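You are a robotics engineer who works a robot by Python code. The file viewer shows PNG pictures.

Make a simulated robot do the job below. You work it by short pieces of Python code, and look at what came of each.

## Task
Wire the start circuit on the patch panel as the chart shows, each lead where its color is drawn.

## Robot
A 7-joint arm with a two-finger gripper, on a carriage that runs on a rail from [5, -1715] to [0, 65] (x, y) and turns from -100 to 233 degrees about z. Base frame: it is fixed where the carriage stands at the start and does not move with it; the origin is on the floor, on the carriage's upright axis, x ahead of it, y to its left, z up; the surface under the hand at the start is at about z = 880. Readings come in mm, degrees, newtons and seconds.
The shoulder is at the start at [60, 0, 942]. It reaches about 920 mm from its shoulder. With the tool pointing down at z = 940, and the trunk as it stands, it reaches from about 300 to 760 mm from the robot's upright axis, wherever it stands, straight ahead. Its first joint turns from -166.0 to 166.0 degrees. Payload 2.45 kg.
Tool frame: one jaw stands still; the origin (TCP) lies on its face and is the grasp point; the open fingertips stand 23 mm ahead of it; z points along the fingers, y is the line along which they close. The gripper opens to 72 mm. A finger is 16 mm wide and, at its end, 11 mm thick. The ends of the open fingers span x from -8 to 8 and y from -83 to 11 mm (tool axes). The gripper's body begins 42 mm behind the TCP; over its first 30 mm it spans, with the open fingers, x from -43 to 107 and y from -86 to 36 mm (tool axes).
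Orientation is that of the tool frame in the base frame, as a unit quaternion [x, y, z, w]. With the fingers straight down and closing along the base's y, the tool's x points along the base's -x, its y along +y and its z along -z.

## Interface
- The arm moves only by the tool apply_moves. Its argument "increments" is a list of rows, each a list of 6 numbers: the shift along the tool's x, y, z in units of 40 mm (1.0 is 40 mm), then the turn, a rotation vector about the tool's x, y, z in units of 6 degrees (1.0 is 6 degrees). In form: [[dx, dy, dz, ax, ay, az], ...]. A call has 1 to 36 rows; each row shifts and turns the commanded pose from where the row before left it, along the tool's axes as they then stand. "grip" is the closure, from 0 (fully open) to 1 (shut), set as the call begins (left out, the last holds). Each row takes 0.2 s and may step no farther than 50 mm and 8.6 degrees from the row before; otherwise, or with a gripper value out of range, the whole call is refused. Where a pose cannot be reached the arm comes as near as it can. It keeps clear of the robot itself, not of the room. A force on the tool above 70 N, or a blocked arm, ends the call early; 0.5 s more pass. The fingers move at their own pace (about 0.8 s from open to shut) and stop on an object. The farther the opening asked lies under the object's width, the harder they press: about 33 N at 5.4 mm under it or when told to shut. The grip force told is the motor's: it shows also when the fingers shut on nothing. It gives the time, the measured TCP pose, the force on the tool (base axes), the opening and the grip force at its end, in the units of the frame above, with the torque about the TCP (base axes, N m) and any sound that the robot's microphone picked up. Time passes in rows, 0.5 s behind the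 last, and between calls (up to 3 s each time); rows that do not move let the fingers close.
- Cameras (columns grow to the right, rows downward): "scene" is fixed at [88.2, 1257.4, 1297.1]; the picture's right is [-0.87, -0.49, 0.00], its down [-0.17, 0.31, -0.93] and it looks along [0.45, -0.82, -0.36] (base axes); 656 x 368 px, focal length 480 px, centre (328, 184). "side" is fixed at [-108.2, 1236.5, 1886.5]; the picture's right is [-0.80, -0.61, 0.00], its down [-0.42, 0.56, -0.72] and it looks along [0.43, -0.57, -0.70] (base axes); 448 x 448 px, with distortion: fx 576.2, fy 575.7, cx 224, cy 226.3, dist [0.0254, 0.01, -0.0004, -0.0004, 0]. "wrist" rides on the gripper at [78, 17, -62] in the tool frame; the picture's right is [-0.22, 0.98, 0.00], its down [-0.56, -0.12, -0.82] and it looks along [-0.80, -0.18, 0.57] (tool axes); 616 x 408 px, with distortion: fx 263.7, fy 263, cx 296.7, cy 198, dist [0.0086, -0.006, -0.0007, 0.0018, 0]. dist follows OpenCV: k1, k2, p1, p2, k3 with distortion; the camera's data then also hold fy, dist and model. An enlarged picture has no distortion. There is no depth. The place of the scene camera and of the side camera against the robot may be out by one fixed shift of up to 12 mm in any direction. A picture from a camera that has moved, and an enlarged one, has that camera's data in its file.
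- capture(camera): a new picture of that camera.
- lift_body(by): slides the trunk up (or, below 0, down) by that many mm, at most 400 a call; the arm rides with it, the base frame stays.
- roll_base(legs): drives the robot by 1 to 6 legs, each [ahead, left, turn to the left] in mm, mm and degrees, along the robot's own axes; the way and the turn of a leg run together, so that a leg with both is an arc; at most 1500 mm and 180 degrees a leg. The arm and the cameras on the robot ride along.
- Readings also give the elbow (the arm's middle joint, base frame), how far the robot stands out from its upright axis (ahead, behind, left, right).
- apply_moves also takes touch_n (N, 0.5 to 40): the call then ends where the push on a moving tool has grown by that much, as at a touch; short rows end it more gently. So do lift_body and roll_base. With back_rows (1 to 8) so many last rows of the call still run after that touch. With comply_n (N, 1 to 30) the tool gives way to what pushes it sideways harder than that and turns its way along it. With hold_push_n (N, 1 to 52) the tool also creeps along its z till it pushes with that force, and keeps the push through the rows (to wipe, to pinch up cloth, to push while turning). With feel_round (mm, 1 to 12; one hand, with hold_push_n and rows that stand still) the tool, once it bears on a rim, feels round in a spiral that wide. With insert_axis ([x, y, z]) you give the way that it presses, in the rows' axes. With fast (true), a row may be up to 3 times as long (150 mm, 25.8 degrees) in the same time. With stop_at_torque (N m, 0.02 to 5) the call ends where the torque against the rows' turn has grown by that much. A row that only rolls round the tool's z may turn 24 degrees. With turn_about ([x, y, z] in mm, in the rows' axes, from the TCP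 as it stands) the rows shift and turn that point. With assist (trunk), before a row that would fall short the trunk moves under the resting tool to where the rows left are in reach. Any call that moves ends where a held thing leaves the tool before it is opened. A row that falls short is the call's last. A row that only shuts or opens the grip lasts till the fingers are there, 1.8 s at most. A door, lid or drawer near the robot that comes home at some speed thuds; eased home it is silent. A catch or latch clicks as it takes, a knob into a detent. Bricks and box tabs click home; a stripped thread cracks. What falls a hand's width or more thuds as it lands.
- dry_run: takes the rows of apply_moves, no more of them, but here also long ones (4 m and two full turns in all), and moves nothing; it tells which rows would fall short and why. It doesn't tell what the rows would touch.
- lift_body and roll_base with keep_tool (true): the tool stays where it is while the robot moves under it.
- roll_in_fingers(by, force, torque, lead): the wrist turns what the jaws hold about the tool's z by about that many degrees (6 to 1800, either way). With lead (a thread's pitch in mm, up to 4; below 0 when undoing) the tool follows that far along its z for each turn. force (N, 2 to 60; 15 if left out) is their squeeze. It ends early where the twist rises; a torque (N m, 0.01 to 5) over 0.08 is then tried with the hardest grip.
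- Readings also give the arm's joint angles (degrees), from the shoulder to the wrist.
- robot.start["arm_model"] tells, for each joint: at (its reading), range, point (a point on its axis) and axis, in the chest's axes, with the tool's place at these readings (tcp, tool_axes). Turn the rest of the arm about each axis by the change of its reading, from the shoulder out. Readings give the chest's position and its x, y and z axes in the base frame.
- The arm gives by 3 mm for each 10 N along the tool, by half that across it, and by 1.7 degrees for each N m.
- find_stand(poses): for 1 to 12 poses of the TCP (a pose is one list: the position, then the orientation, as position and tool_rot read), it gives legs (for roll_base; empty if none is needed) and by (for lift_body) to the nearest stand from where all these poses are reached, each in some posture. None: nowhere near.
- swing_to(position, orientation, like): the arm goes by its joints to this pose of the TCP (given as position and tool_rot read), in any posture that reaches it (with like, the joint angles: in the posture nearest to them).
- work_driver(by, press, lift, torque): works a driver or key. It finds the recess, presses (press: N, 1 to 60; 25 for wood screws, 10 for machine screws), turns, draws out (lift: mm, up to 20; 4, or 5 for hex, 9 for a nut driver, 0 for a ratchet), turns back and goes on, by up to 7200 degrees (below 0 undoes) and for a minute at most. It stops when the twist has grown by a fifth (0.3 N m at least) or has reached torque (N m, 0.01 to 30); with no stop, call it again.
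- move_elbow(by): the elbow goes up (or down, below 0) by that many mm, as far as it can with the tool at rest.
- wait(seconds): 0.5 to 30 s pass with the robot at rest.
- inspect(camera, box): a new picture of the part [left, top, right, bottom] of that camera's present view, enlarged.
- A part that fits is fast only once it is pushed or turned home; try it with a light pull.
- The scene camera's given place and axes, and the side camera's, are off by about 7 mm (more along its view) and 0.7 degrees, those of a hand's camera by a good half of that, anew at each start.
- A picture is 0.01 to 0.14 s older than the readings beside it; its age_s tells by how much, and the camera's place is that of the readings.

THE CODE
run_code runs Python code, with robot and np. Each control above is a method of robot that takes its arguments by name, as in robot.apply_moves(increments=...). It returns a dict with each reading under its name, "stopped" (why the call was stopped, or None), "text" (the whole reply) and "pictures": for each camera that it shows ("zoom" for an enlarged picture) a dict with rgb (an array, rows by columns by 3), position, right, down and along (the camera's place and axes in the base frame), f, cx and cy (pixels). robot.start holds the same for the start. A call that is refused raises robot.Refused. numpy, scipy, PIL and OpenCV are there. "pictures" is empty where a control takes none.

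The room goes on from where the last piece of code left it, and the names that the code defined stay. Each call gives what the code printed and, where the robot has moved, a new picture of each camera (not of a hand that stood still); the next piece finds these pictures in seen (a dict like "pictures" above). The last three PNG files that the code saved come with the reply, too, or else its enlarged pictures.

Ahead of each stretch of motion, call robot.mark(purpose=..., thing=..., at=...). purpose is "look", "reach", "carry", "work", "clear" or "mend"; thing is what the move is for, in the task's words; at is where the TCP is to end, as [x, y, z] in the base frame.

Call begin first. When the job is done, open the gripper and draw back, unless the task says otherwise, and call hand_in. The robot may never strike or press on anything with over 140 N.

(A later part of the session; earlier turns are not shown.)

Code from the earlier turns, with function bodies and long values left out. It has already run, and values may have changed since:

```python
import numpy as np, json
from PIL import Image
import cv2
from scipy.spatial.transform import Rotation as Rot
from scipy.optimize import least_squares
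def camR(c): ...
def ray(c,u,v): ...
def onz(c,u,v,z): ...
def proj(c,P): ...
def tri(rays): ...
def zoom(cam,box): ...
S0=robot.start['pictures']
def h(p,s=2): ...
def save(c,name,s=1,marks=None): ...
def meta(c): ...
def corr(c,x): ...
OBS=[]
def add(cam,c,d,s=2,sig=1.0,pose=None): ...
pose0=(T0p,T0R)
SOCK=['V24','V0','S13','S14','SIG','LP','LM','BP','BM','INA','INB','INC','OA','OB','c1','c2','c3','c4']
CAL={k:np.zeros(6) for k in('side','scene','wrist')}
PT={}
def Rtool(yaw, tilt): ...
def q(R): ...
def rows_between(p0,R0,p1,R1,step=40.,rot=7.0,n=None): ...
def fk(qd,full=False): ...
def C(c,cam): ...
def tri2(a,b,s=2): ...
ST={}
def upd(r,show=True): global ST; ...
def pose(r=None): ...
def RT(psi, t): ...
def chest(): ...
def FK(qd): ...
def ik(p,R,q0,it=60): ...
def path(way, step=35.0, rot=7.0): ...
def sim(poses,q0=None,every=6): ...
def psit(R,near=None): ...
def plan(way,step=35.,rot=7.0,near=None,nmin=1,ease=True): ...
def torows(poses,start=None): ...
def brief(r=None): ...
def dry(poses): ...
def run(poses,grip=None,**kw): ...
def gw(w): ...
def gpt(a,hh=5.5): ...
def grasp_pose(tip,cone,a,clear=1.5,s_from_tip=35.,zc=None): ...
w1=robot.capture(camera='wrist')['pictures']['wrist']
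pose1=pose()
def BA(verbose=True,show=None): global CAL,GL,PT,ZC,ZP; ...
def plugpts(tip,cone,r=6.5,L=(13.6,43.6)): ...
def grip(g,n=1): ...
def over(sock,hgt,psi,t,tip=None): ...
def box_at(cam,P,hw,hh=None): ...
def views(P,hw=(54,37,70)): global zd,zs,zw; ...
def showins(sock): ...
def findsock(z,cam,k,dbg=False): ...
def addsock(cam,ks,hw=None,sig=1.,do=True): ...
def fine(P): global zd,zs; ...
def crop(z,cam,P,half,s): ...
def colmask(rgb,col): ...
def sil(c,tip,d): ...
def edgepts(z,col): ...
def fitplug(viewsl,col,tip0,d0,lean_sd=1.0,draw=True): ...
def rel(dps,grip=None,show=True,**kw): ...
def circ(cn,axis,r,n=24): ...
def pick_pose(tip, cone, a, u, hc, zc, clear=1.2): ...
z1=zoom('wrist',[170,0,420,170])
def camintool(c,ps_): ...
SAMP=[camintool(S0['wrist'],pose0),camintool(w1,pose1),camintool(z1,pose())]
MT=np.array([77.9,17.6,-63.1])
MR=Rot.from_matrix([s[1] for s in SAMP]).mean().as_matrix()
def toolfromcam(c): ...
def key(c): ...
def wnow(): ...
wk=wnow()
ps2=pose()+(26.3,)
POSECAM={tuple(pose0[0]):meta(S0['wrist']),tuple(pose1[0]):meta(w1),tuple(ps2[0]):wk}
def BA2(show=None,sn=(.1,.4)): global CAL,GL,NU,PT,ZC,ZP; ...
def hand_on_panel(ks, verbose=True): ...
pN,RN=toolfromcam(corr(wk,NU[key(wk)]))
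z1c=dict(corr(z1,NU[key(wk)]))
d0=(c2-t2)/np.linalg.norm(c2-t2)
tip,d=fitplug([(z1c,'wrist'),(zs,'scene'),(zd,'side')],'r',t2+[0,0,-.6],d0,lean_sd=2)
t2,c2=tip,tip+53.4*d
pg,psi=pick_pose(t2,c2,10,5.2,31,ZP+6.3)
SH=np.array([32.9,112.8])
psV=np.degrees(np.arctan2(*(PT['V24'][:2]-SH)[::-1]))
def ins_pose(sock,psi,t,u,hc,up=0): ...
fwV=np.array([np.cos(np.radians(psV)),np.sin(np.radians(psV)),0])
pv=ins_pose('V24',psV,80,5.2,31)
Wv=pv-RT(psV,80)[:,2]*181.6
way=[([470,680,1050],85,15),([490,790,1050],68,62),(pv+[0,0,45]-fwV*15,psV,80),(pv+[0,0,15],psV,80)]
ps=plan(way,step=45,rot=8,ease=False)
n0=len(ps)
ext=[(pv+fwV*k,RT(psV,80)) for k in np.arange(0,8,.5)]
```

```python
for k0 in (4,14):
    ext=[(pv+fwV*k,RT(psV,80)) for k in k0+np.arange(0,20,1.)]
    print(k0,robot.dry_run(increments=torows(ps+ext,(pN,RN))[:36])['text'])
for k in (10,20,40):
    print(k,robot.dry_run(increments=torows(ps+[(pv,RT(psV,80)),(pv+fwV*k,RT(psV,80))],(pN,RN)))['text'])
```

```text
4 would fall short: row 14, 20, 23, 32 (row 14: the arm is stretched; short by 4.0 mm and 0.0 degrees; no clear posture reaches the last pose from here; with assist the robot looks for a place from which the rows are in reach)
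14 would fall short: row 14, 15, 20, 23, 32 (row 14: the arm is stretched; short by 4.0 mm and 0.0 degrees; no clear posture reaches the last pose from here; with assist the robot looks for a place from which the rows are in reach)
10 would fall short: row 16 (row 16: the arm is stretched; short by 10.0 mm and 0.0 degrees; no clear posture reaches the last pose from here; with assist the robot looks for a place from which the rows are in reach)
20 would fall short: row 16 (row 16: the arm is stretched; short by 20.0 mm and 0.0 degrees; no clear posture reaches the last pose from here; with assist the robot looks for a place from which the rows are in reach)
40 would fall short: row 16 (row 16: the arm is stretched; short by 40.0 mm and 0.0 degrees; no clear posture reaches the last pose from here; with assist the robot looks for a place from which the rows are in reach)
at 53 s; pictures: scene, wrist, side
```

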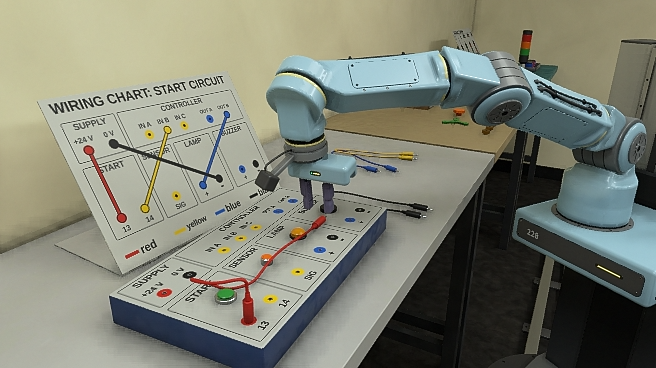

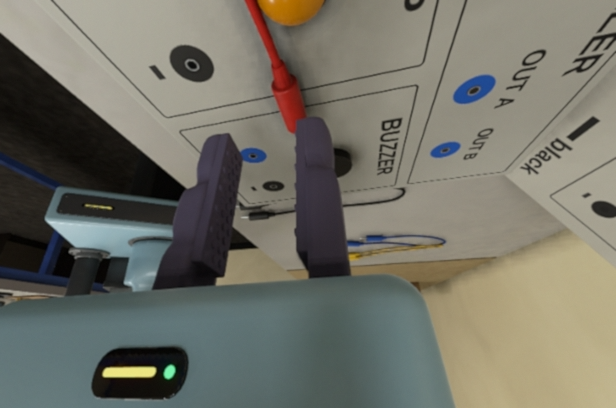

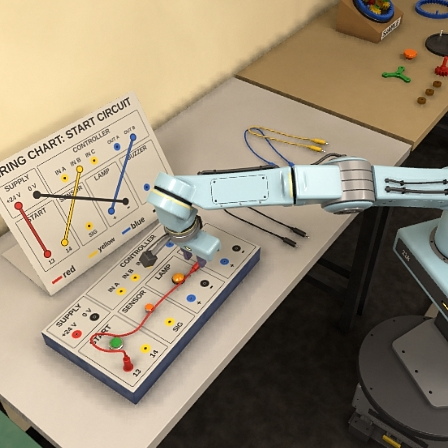

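```python
pg,psi=pick_pose(t2,c2,10,4.0,31.3,ZP+6.55,clear=1.0); print(pg,psi)
upd(robot.lift_body(by=-20),False); brief()
pN,RN,nu=hand_on_panel(['LM','BP','BM','OA','OB','LP'])
def run_from(start,poses,grip=None,**kw):
    rows=torows(poses,start)
    if grip is not None: kw['grip']=grip
    upd(robot.apply_moves(increments=rows,**kw),False); brief(); return ST
def line(p0,R0,p1,R1,n):
    rv=Rot.from_matrix(R0.T@R1).as_rotvec(); return [(p0+(p1-p0)*(i+1)/n,R0@Rot.from_rotvec(rv*(i+1)/n).as_matrix()) for i in range(n)]
run_from((pN,RN),line(pN,RN,pg,RT(psi,-10),4),touch_n=4)
pN,RN,nu=hand_on_panel(['LM','BP','BM','OA','OB','LP'])
print('tip in tool',RN.T@(t2-pN),'axis',RN.T@d,'u',ZP+6.55-(pN+RN@[8,0,23])[2],'hc',(pN+RN@[0,0,23]-t2)@d-13.3)
z1=zoom('wrist',[215,85,365,185]); save(z1,'a.png',2,proj(corr(corr(z1,nu),CAL['wrist']),plugpts(t2,c2)))
fine(t2/2+c2/2); save(zs,'b.png',2); save(zd,'c.png',2)
```

```text
[465.53 636.46 955.96] 93.07888208230646
stop None t 53.8 p [463.2 637.7 971.8] psi/t/roll 92.6 -9.8 -0.5 F [-0.4, 0.7, -0.1] M [-0.03, 0.02, -0.01] w 26.3 0.0 q [-6.4, 66.0, -42.5, 35.5, -6.8, 113.7, 89.7] chest [0.0, 62.6, 1000.2] {}
sockets ['LM', 'BM', 'OA', 'OB'] nu [-0.04 -0.    0.1  -0.26 -0.91 -0.32] res [-0.1 -0.3  0.4  0.9 -0.4 -0.9  0.2  0. ] tool [464.81 637.04 971.43] (np.float64(92.61379052596246), np.float64(-9.714015256987603))
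stop None t 55.0 p [465.  635.9 956. ] psi/t/roll 93.3 -10.1 0.2 F [0.1, 0.3, -0.2] M [0.0, 0.0, -0.02] w 26.3 0.0 q [-7.4, 66.1, -42.5, 38.6, -5.1, 109.2, 91.0] chest [-0.1, 62.6, 1000.2] {"joints allow a turn about the tool's z of": [130.0, -280.0]}
sockets ['LM', 'BM', 'OA', 'OB'] nu [ 0.   -0.08  0.05  0.54 -0.5  -0.42] res [ 0.1 -0.2  0.1  0.8  0.  -0.6  0.2  0.1] tool [465.49 635.92 956.19] (np.float64(93.20630109730575), np.float64(-10.06617182286996))
tip in tool [-43.8   -7.44  28.11] axis [ 0.99  0.   -0.17] u 3.76810478424909 hc 30.74627944646578
at 55 s; pictures: scene, wrist, side, a.png, b.png, c.png
```

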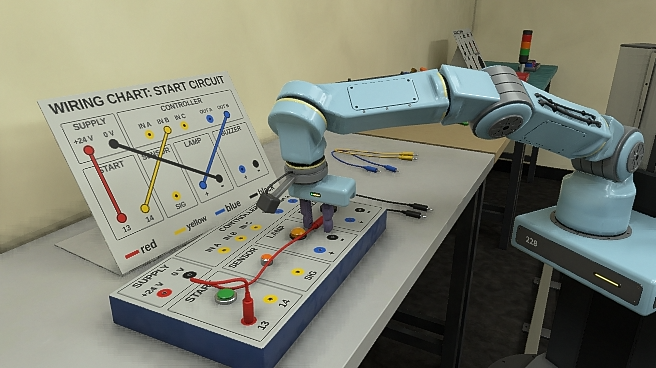

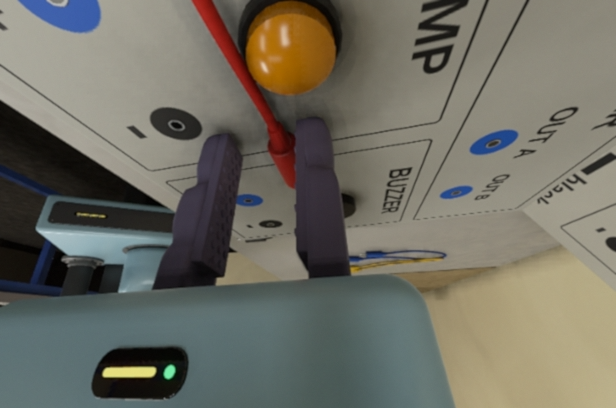

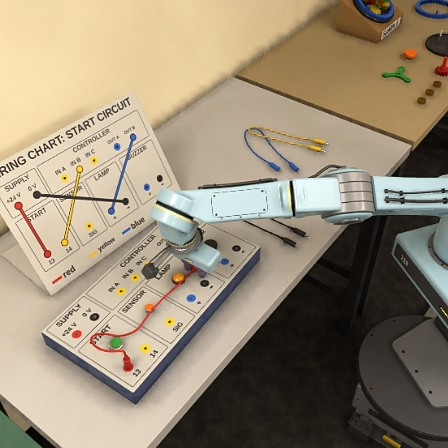

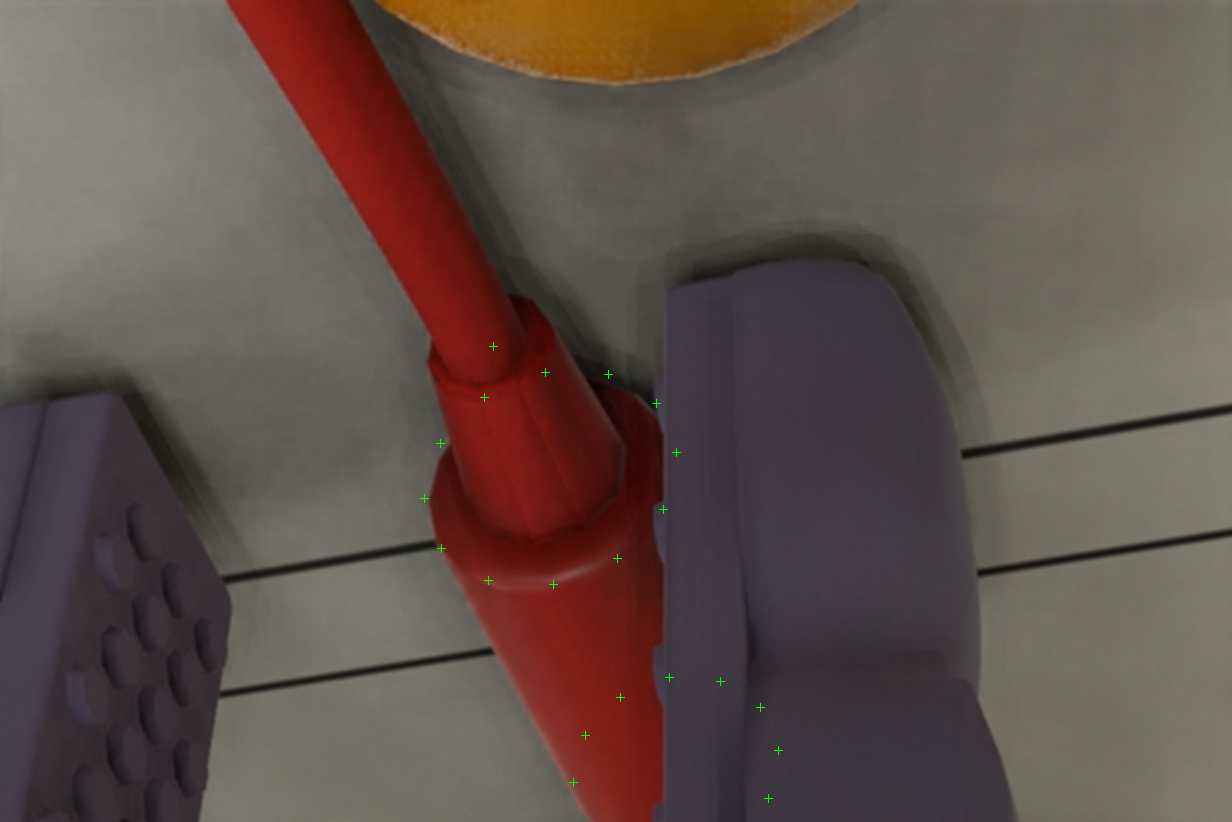

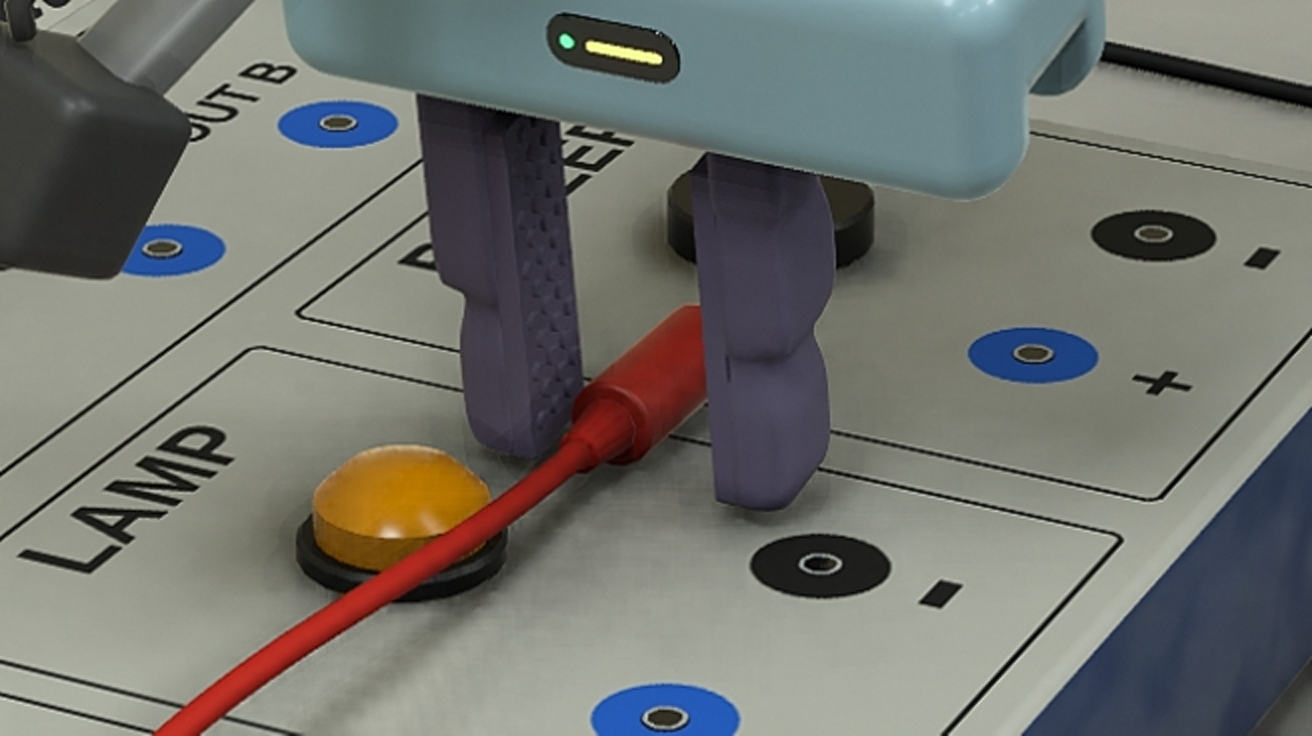

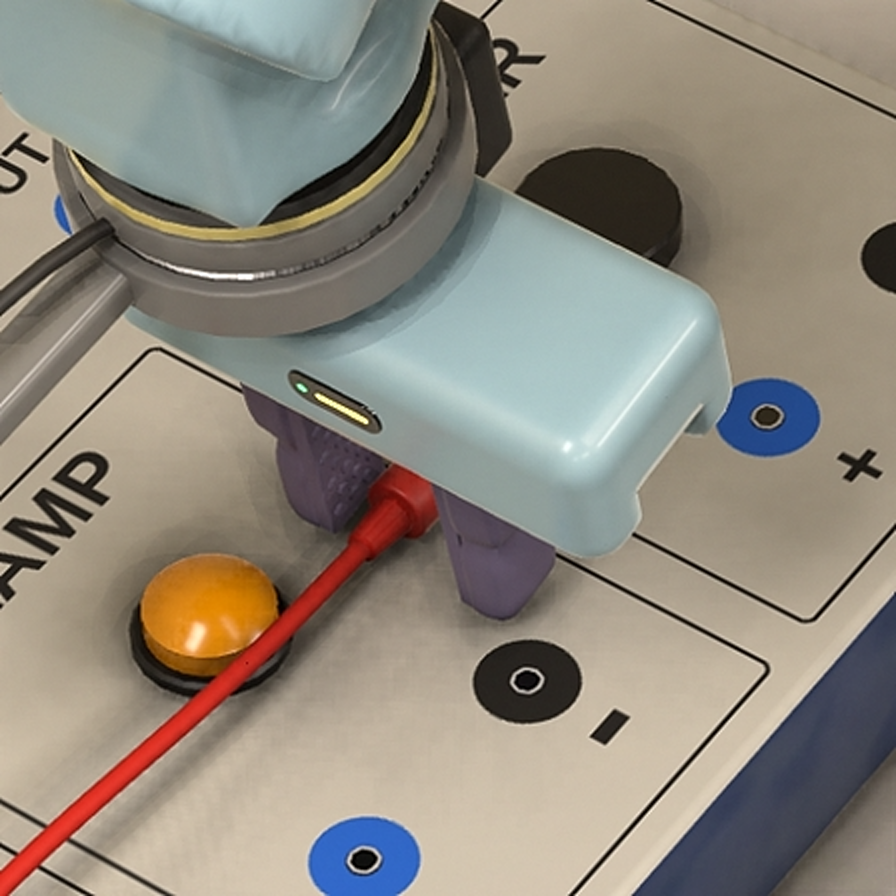

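```python
rel([[0,.5,-.3],[0,0,0],[0,0,0]],grip=1.0)
pN,RN,nu=hand_on_panel(['LM','BP','BM','OA','OB','LP'])
z1=zoom('wrist',[215,85,365,185]); fine(t2/2+c2/2)
tip,d=fitplug([(corr(z1,nu),'wrist'),(zs,'scene'),(zd,'side')],'r',t2+RN[:,1]*1.5,d,lean_sd=1)
tipT=RN.T@(tip-pN); dT=RN.T@d
print('tip in tool',tipT,'axis',dT,'u',(tip+40*d)[2]-(pN+RN@[8,0,23])[2],'hc',(pN+RN@[0,0,23]-tip)@d-13.3)
```

```text
stop None t 56.1 p [465.4 636.4 955.6] psi/t/roll 93.3 -10.2 0.2 F [0.3, 0.6, 0.2] M [-0.02, -0.04, -0.01] w 11.6 32.9 q [-7.3, 66.2, -42.5, 38.4, -5.1, 109.4, 91.0] chest [0.0, 62.6, 1000.2] {'mean force': [-0.1, 0.26, -0.12], "joints allow a turn about the tool's z of": [130.0, -280.0]}
sockets ['LM', 'OA', 'OB'] nu [-0.04 -0.09  0.03  0.56 -0.42 -0.33] res [ 0.1  0.1  0.1 -0.5  0.2  0.2] tool [465.82 636.34 955.75] (np.float64(93.22092596774968), np.float64(-10.022089966855168))
fit n [0, 17, 0] rms 0.06 dr -0.08 sd [2.2  3.97 2.16 0.99 0.91]
tip in tool [-44.34  -6.31  27.9 ] axis [ 0.99 -0.   -0.17] u 3.9992033335637416 hc 31.234726851398808
at 56 s; pictures: scene, wrist, side, a.png, b.png, c.png
```

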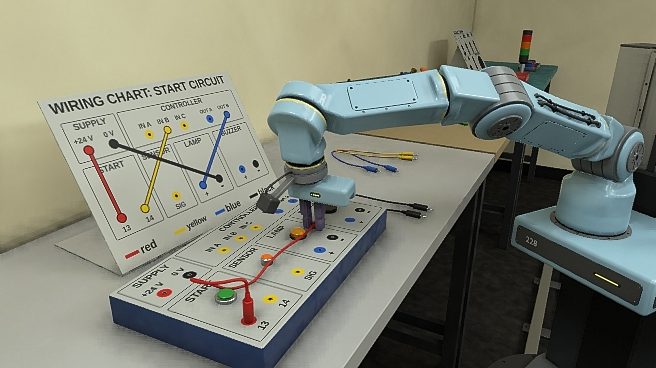

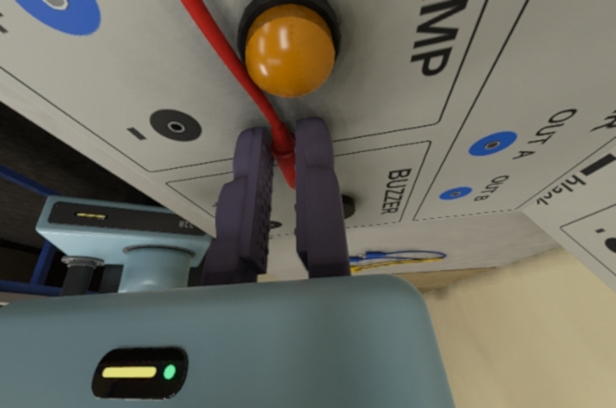

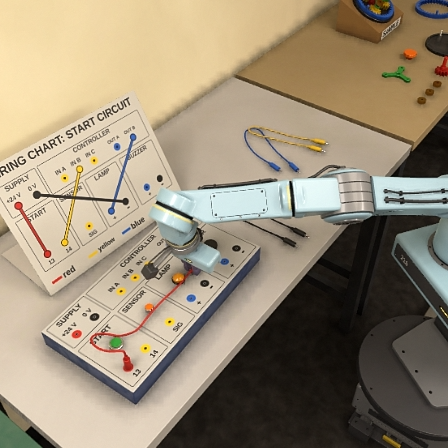

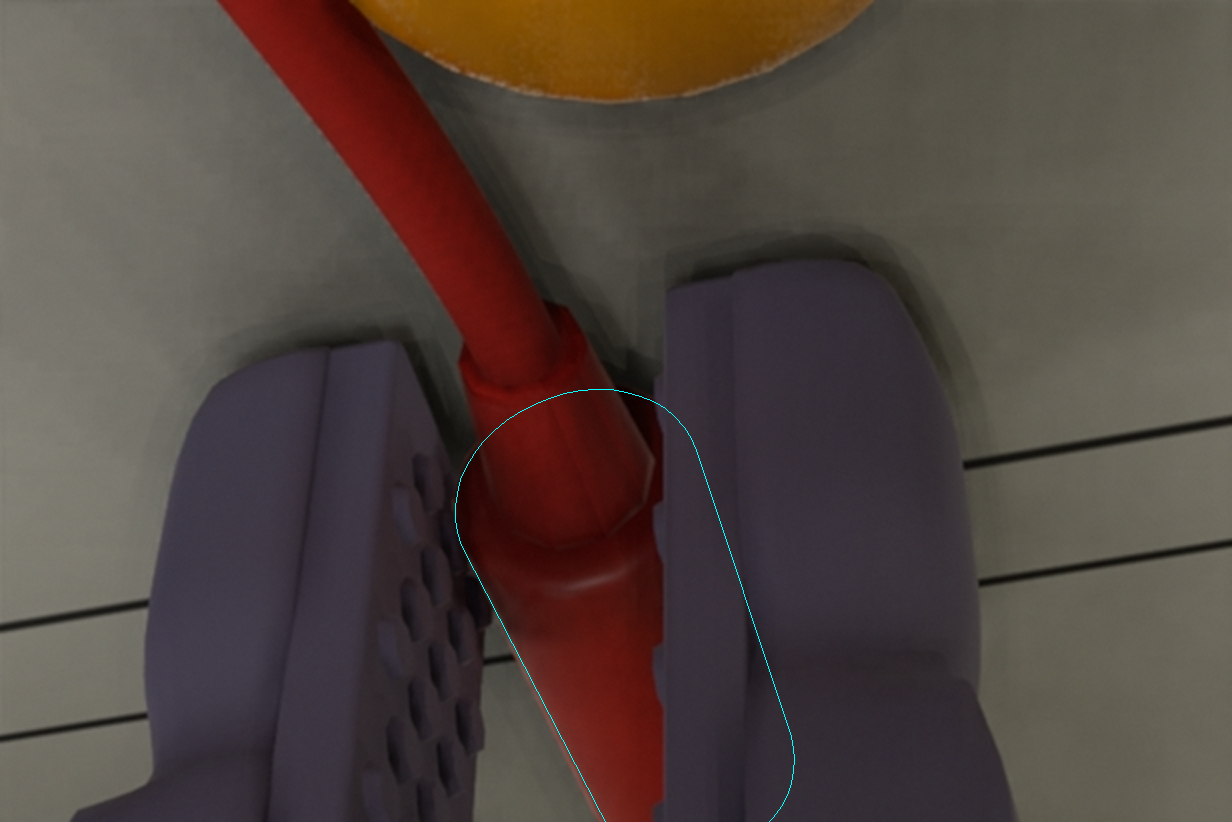

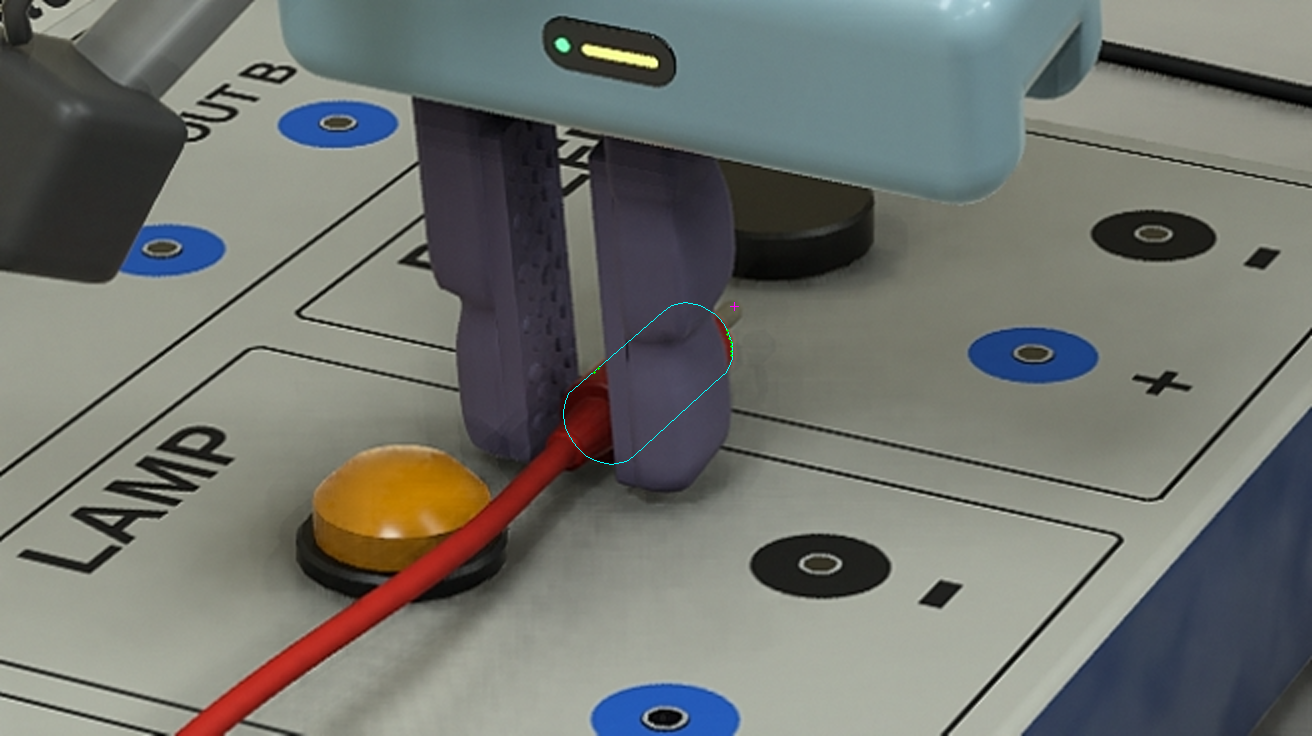

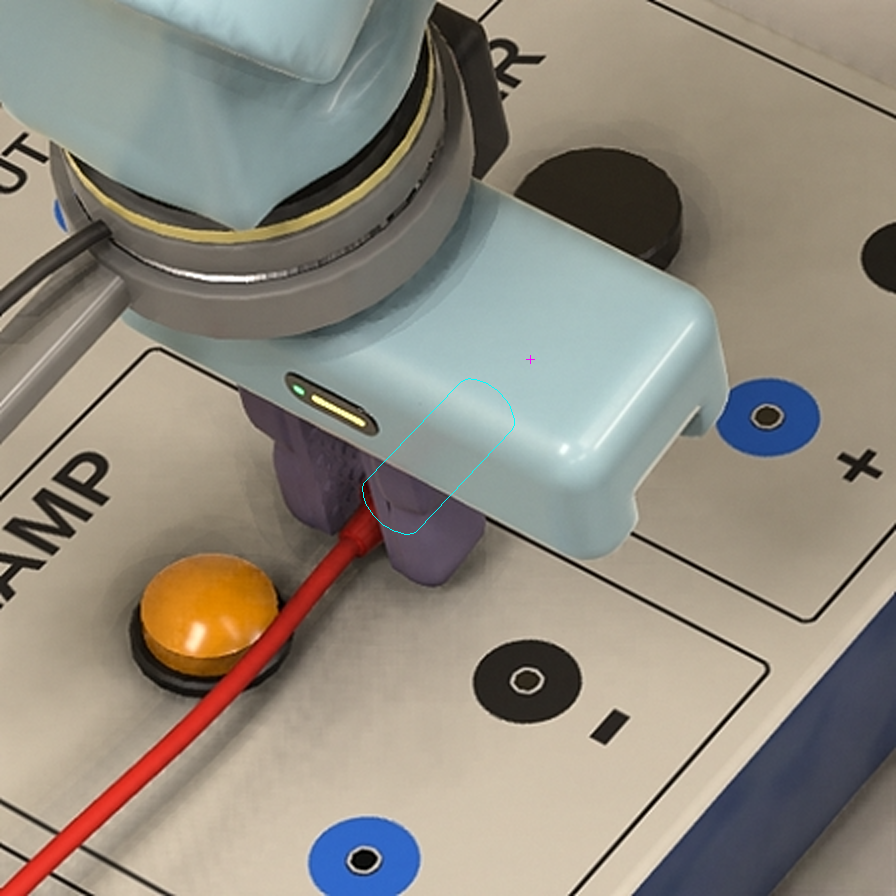

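```python
robot.mark(purpose='carry',thing='red lead, second plug to +24 V',at=[531,877,985])
z1ref=z1
ps=plan([([466,640,992],92,-5),([472,680,1060],85,20),([482,750,1130],72,52),([497,818,1145],psV+1,78)],step=22,rot=5.5); dry(ps)
run(ps)
z1=zoom('wrist',[215,85,365,185]); save(z1,'a.png',2)
z5=zoom('scene',[90,110,400,368]); save(z5,'b.png',2)
z6=zoom('side',[20,200,240,420]); save(z6,'c.png',2)
```

```text
20 rows: every row is in reach
stop None t 60.8 p [ 497.5  816.9 1145.6] psi/t/roll 58.3 77.8 -0.0 F [0.2, -0.1, 0.7] M [-0.01, 0.01, 0.0] w 11.6 33.0 q [-6.3, 52.3, -16.4, 51.9, 104.3, 9.7, 82.3] chest [0.7, 63.4, 999.6] {"joints allow a turn about the tool's z of": [160.0, -310.0]}
at 61 s; pictures: scene, wrist, side, a.png, b.png, c.png
```

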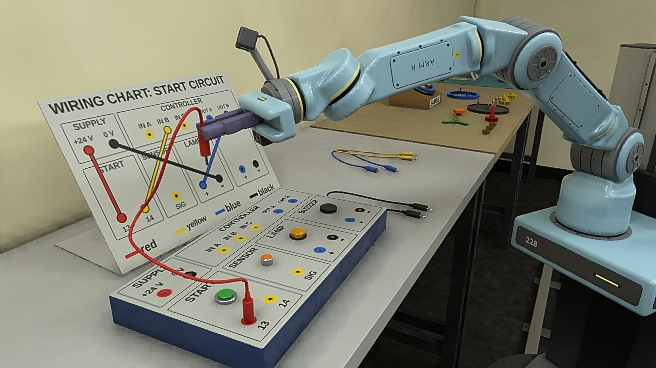

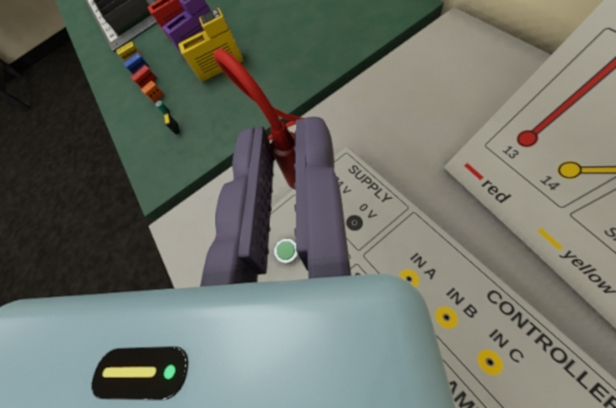

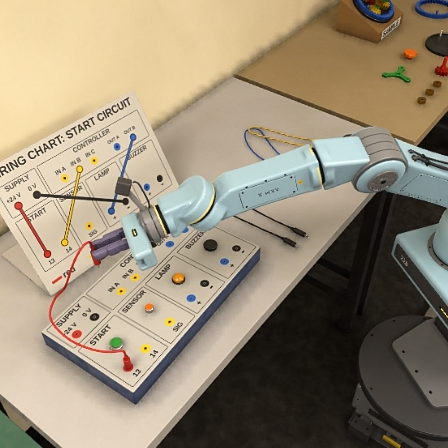

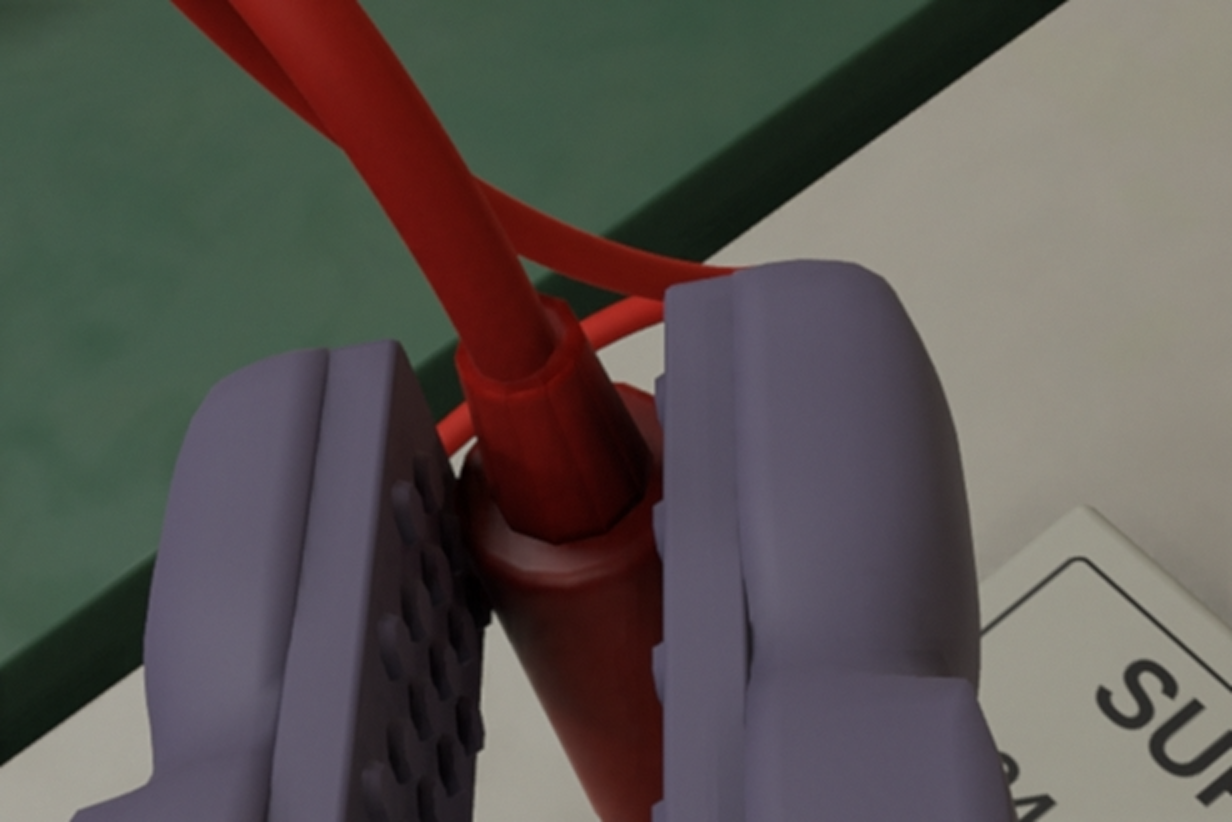

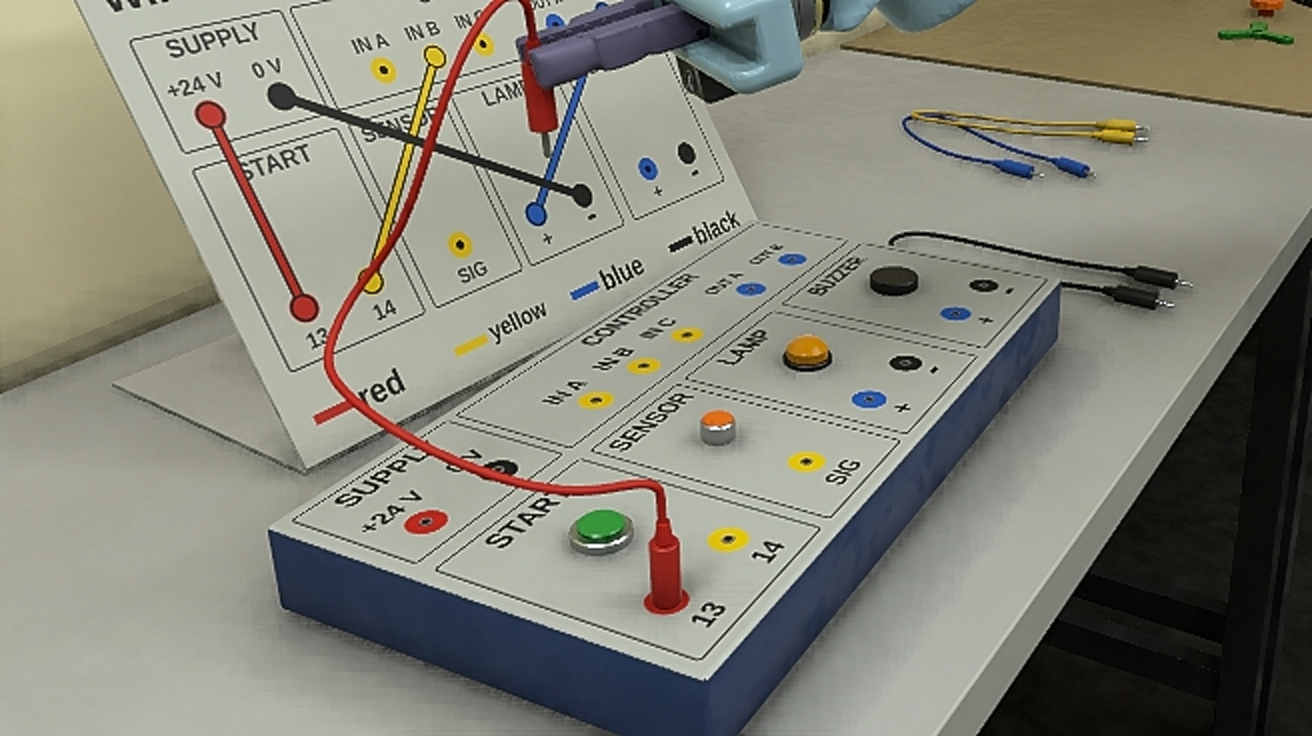

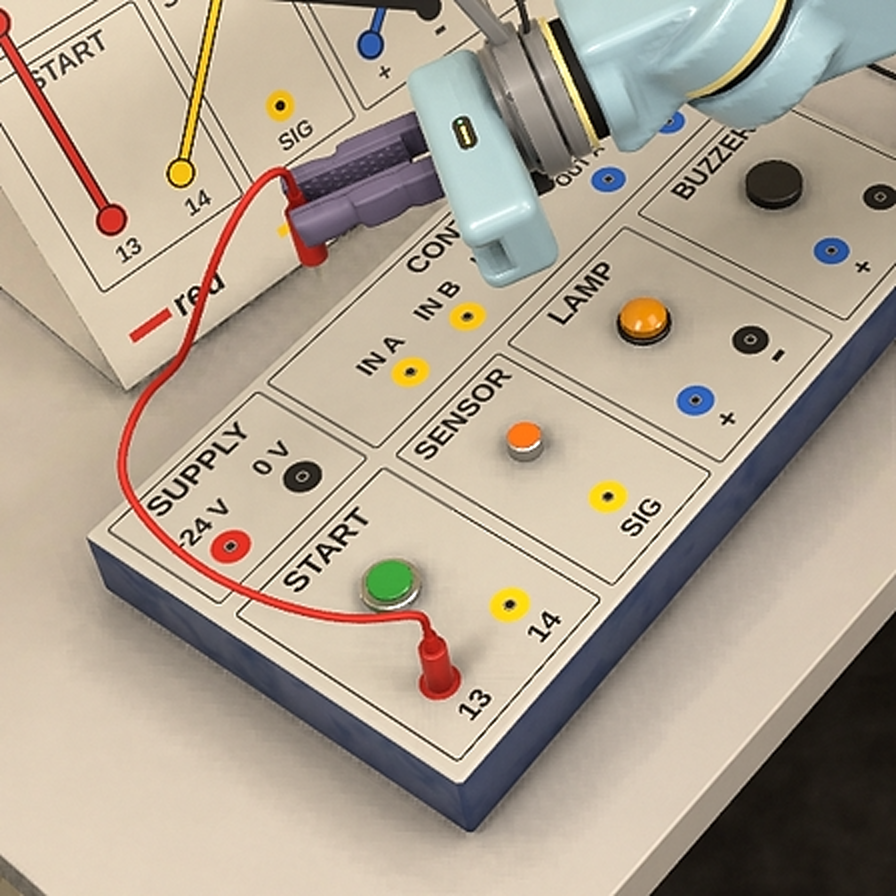

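```python
tipT=np.array([-44.3,-5.8,27.9])
hv=over('V24',15,psV,80)-fwV*2.5; print(hv,np.linalg.norm(hv-RT(psV,80)[:,2]*181.6-[*SH,1000]))
ps=plan([(hv-fwV*16+[0,0,62],psV,80),(hv,psV,80)],step=14); dry(ps)
run(ps); print(ST['elbow'])
pN,RN,nu=hand_on_panel(['V0','V24','INA','INB','INC','S14'])
fine(PT['V24']+[0,0,30])
tip,d=fitplug([(zs,'scene'),(zd,'side')],'r',pN+RN@tipT,RN@dT)
print('tip rel socket',tip-PT['V24'],'radial',(tip-PT['V24'])@fwV,'lean',np.degrees(d[:2]),'in tool',RN.T@(tip-pN))
z5=zoom('scene',[130,170,400,330]); save(z5,'c.png',2)
```

```text
[529.54 873.84 992.84] 730.322670971421
13 rows: every row is in reach
stop None t 64.1 p [530.2 875.8 991.7] psi/t/roll 57.3 80.2 0.3 F [-0.3, -0.9, 0.2] M [-0.01, -0.05, -0.02] w 11.6 33.2 q [-2.6, 78.6, -13.5, 22.2, 109.9, 3.6, 80.9] chest [0.7, 63.5, 999.6] {"joints allow a turn about the tool's z of": [160.0, -340.0]}
[246.5, 457.9, 1045.3]
sockets [] nu [0. 0. 0. 0. 0. 0.] res [] tool [530.44 875.76 992.03] (np.float64(57.22651076834616), np.float64(80.21652774268834))
fit n [221, 107] rms 0.10 dr -0.23 sd [0.22 0.16 0.1  0.48 0.52]
tip rel socket [-2.74 -0.72 14.83] radial -2.087887645012543 lean [ 1.37 -0.48] in tool [-44.03  -7.65  25.95]
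at 64 s; pictures: scene, wrist, side, a.png, b.png, c.png
```

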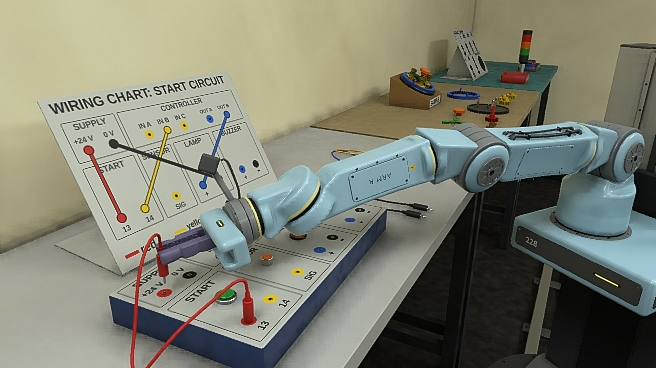

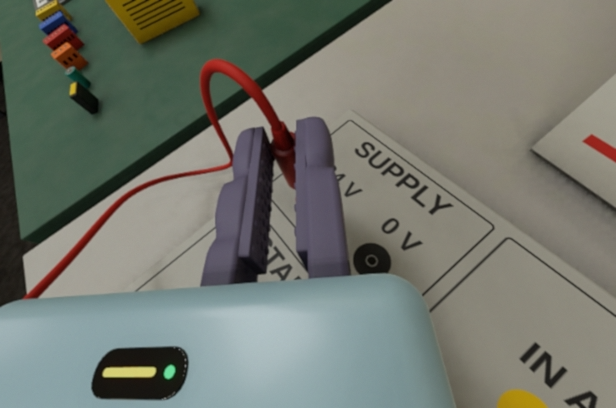

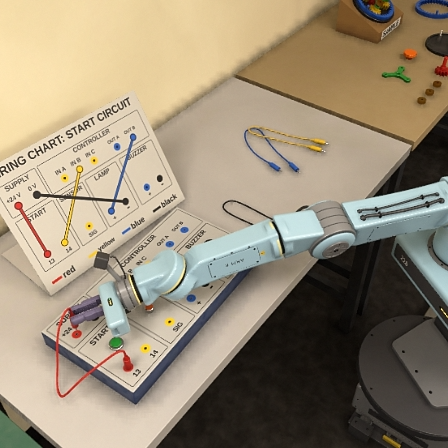

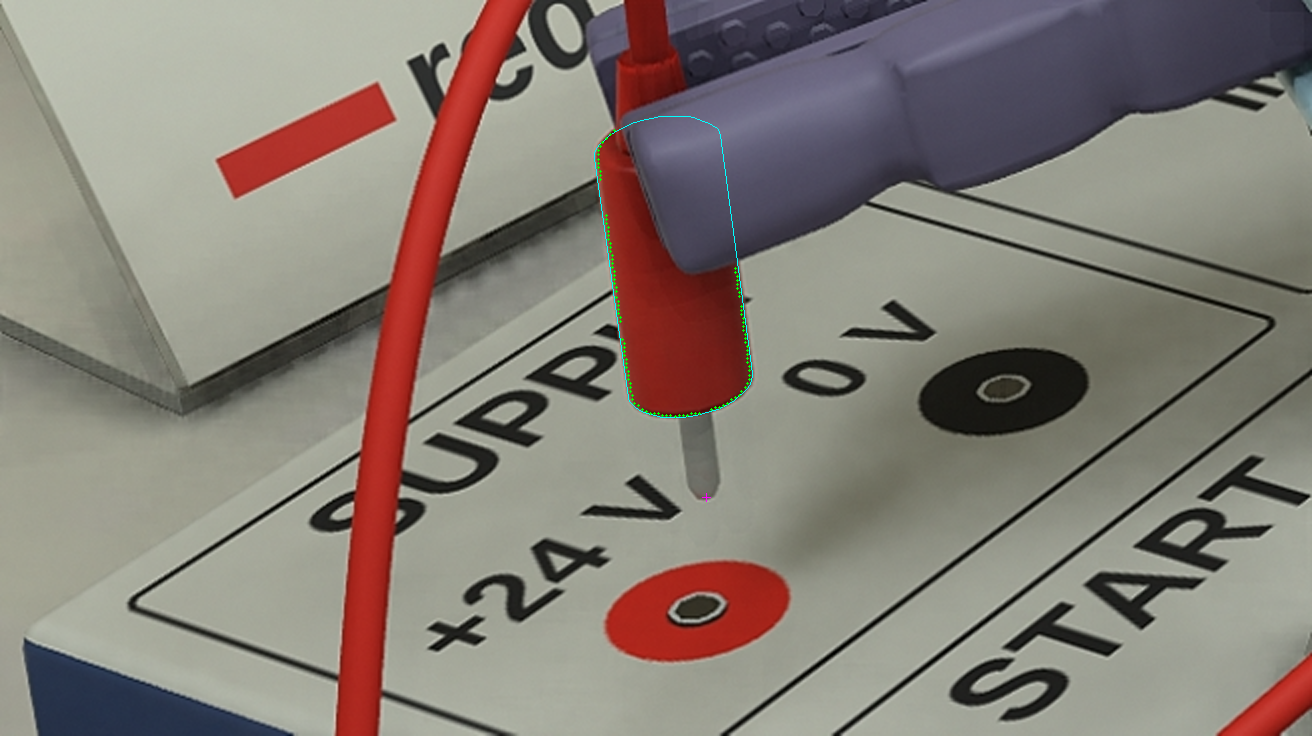

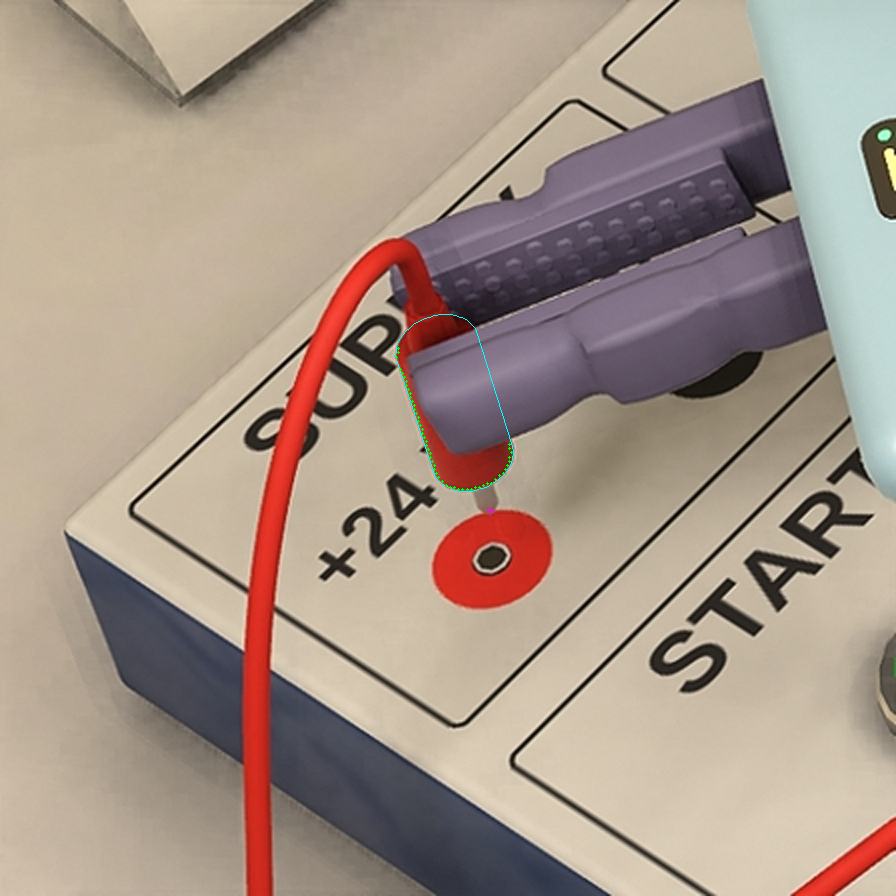

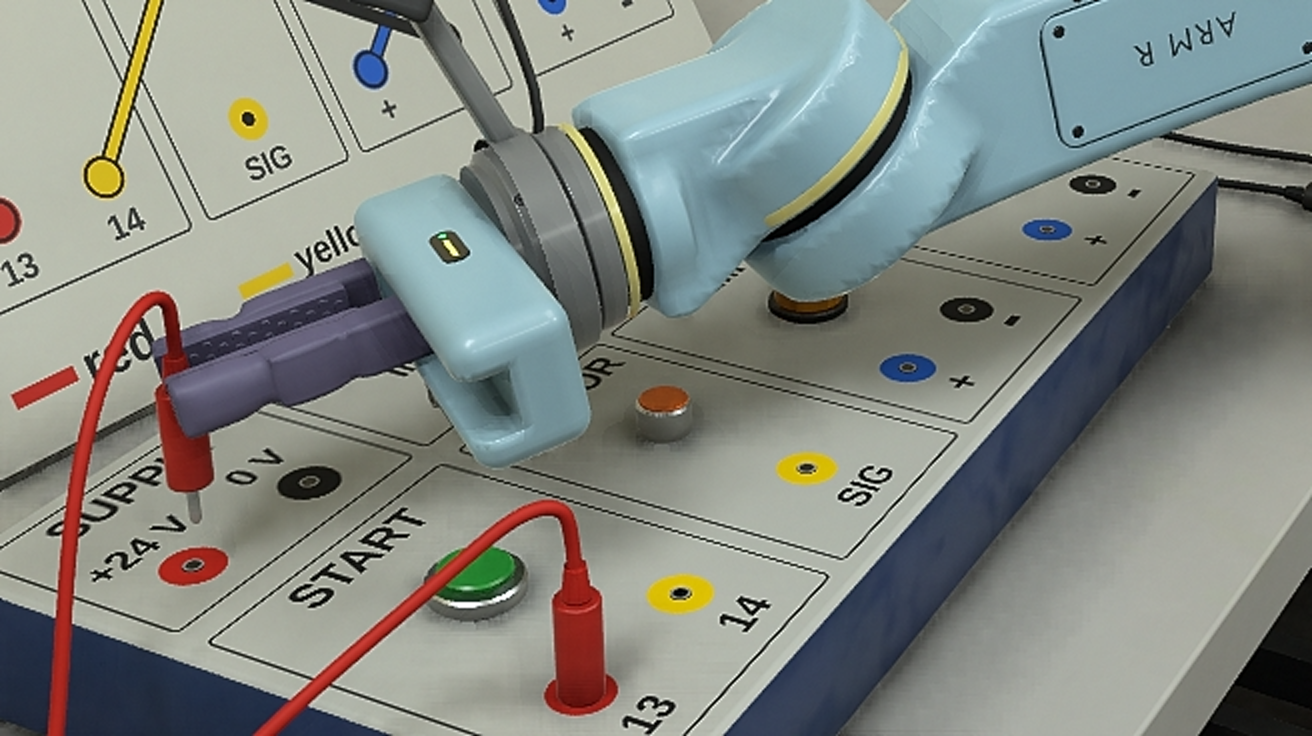

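```python
P_,R_,ax,pt=FK(ST['joint angles']); Wc=pN-RN[:,2]*181.6; print(Wc,pt[5],ax[4:])
za=zoom('scene',[225,150,345,275]); zb=zoom('side',[105,235,215,345])
for z,cam,n in((za,'scene','a.png'),(zb,'side','b.png')):
    c=C(z,cam); im=cv2.resize(np.ascontiguousarray(z['rgb']),None,fx=2,fy=2,interpolation=cv2.INTER_CUBIC)
    for cn,a_,r_,col in[(Wc,ax[5],46,(0,255,0)),(Wc-ax[5]*24,ax[5],46,(255,0,255)),(pN-RN[:,2]*120,RN[:,2],40,(255,128,0))]:
        cv2.polylines(im,[np.round(proj(c,circ(cn,a_,r_,60))*2).astype(np.int32)],True,col,1)
    Image.fromarray(im).save(n)
sens=np.array([460.5,767.5,942.]); lamp=np.array([466,671,943.5])
for nm,cn,a_,r_ in[('disc',Wc-ax[5]*24,ax[5],46),('link',pN-RN[:,2]*120,RN[:,2],40)]:
    Pq=circ(cn,a_,r_,120)+[2.5,1,-28.5]; i=Pq[:,2].argmin(); print(nm,'lowest',Pq[i],'to sensor top',(np.hypot(np.maximum(np.linalg.norm(Pq[:,:2]-sens[:2],axis=1)-8,0),np.maximum(Pq[:,2]-sens[2],0))).min())
```

```text
[ 433.44  725.37 1022.89] [ 433.75  725.35 1022.49] [[ 0.58  0.8  -0.18]
 [ 0.46  0.46  0.76]
 [ 0.53  0.83 -0.17]]
disc lowest [449.58 739.92 946.2 ] to sensor top 20.566415232211668
link lowest [464.29 772.24 944.52] to sensor top 2.5164714507251347
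at 64 s; pictures: a.png, b.png
```

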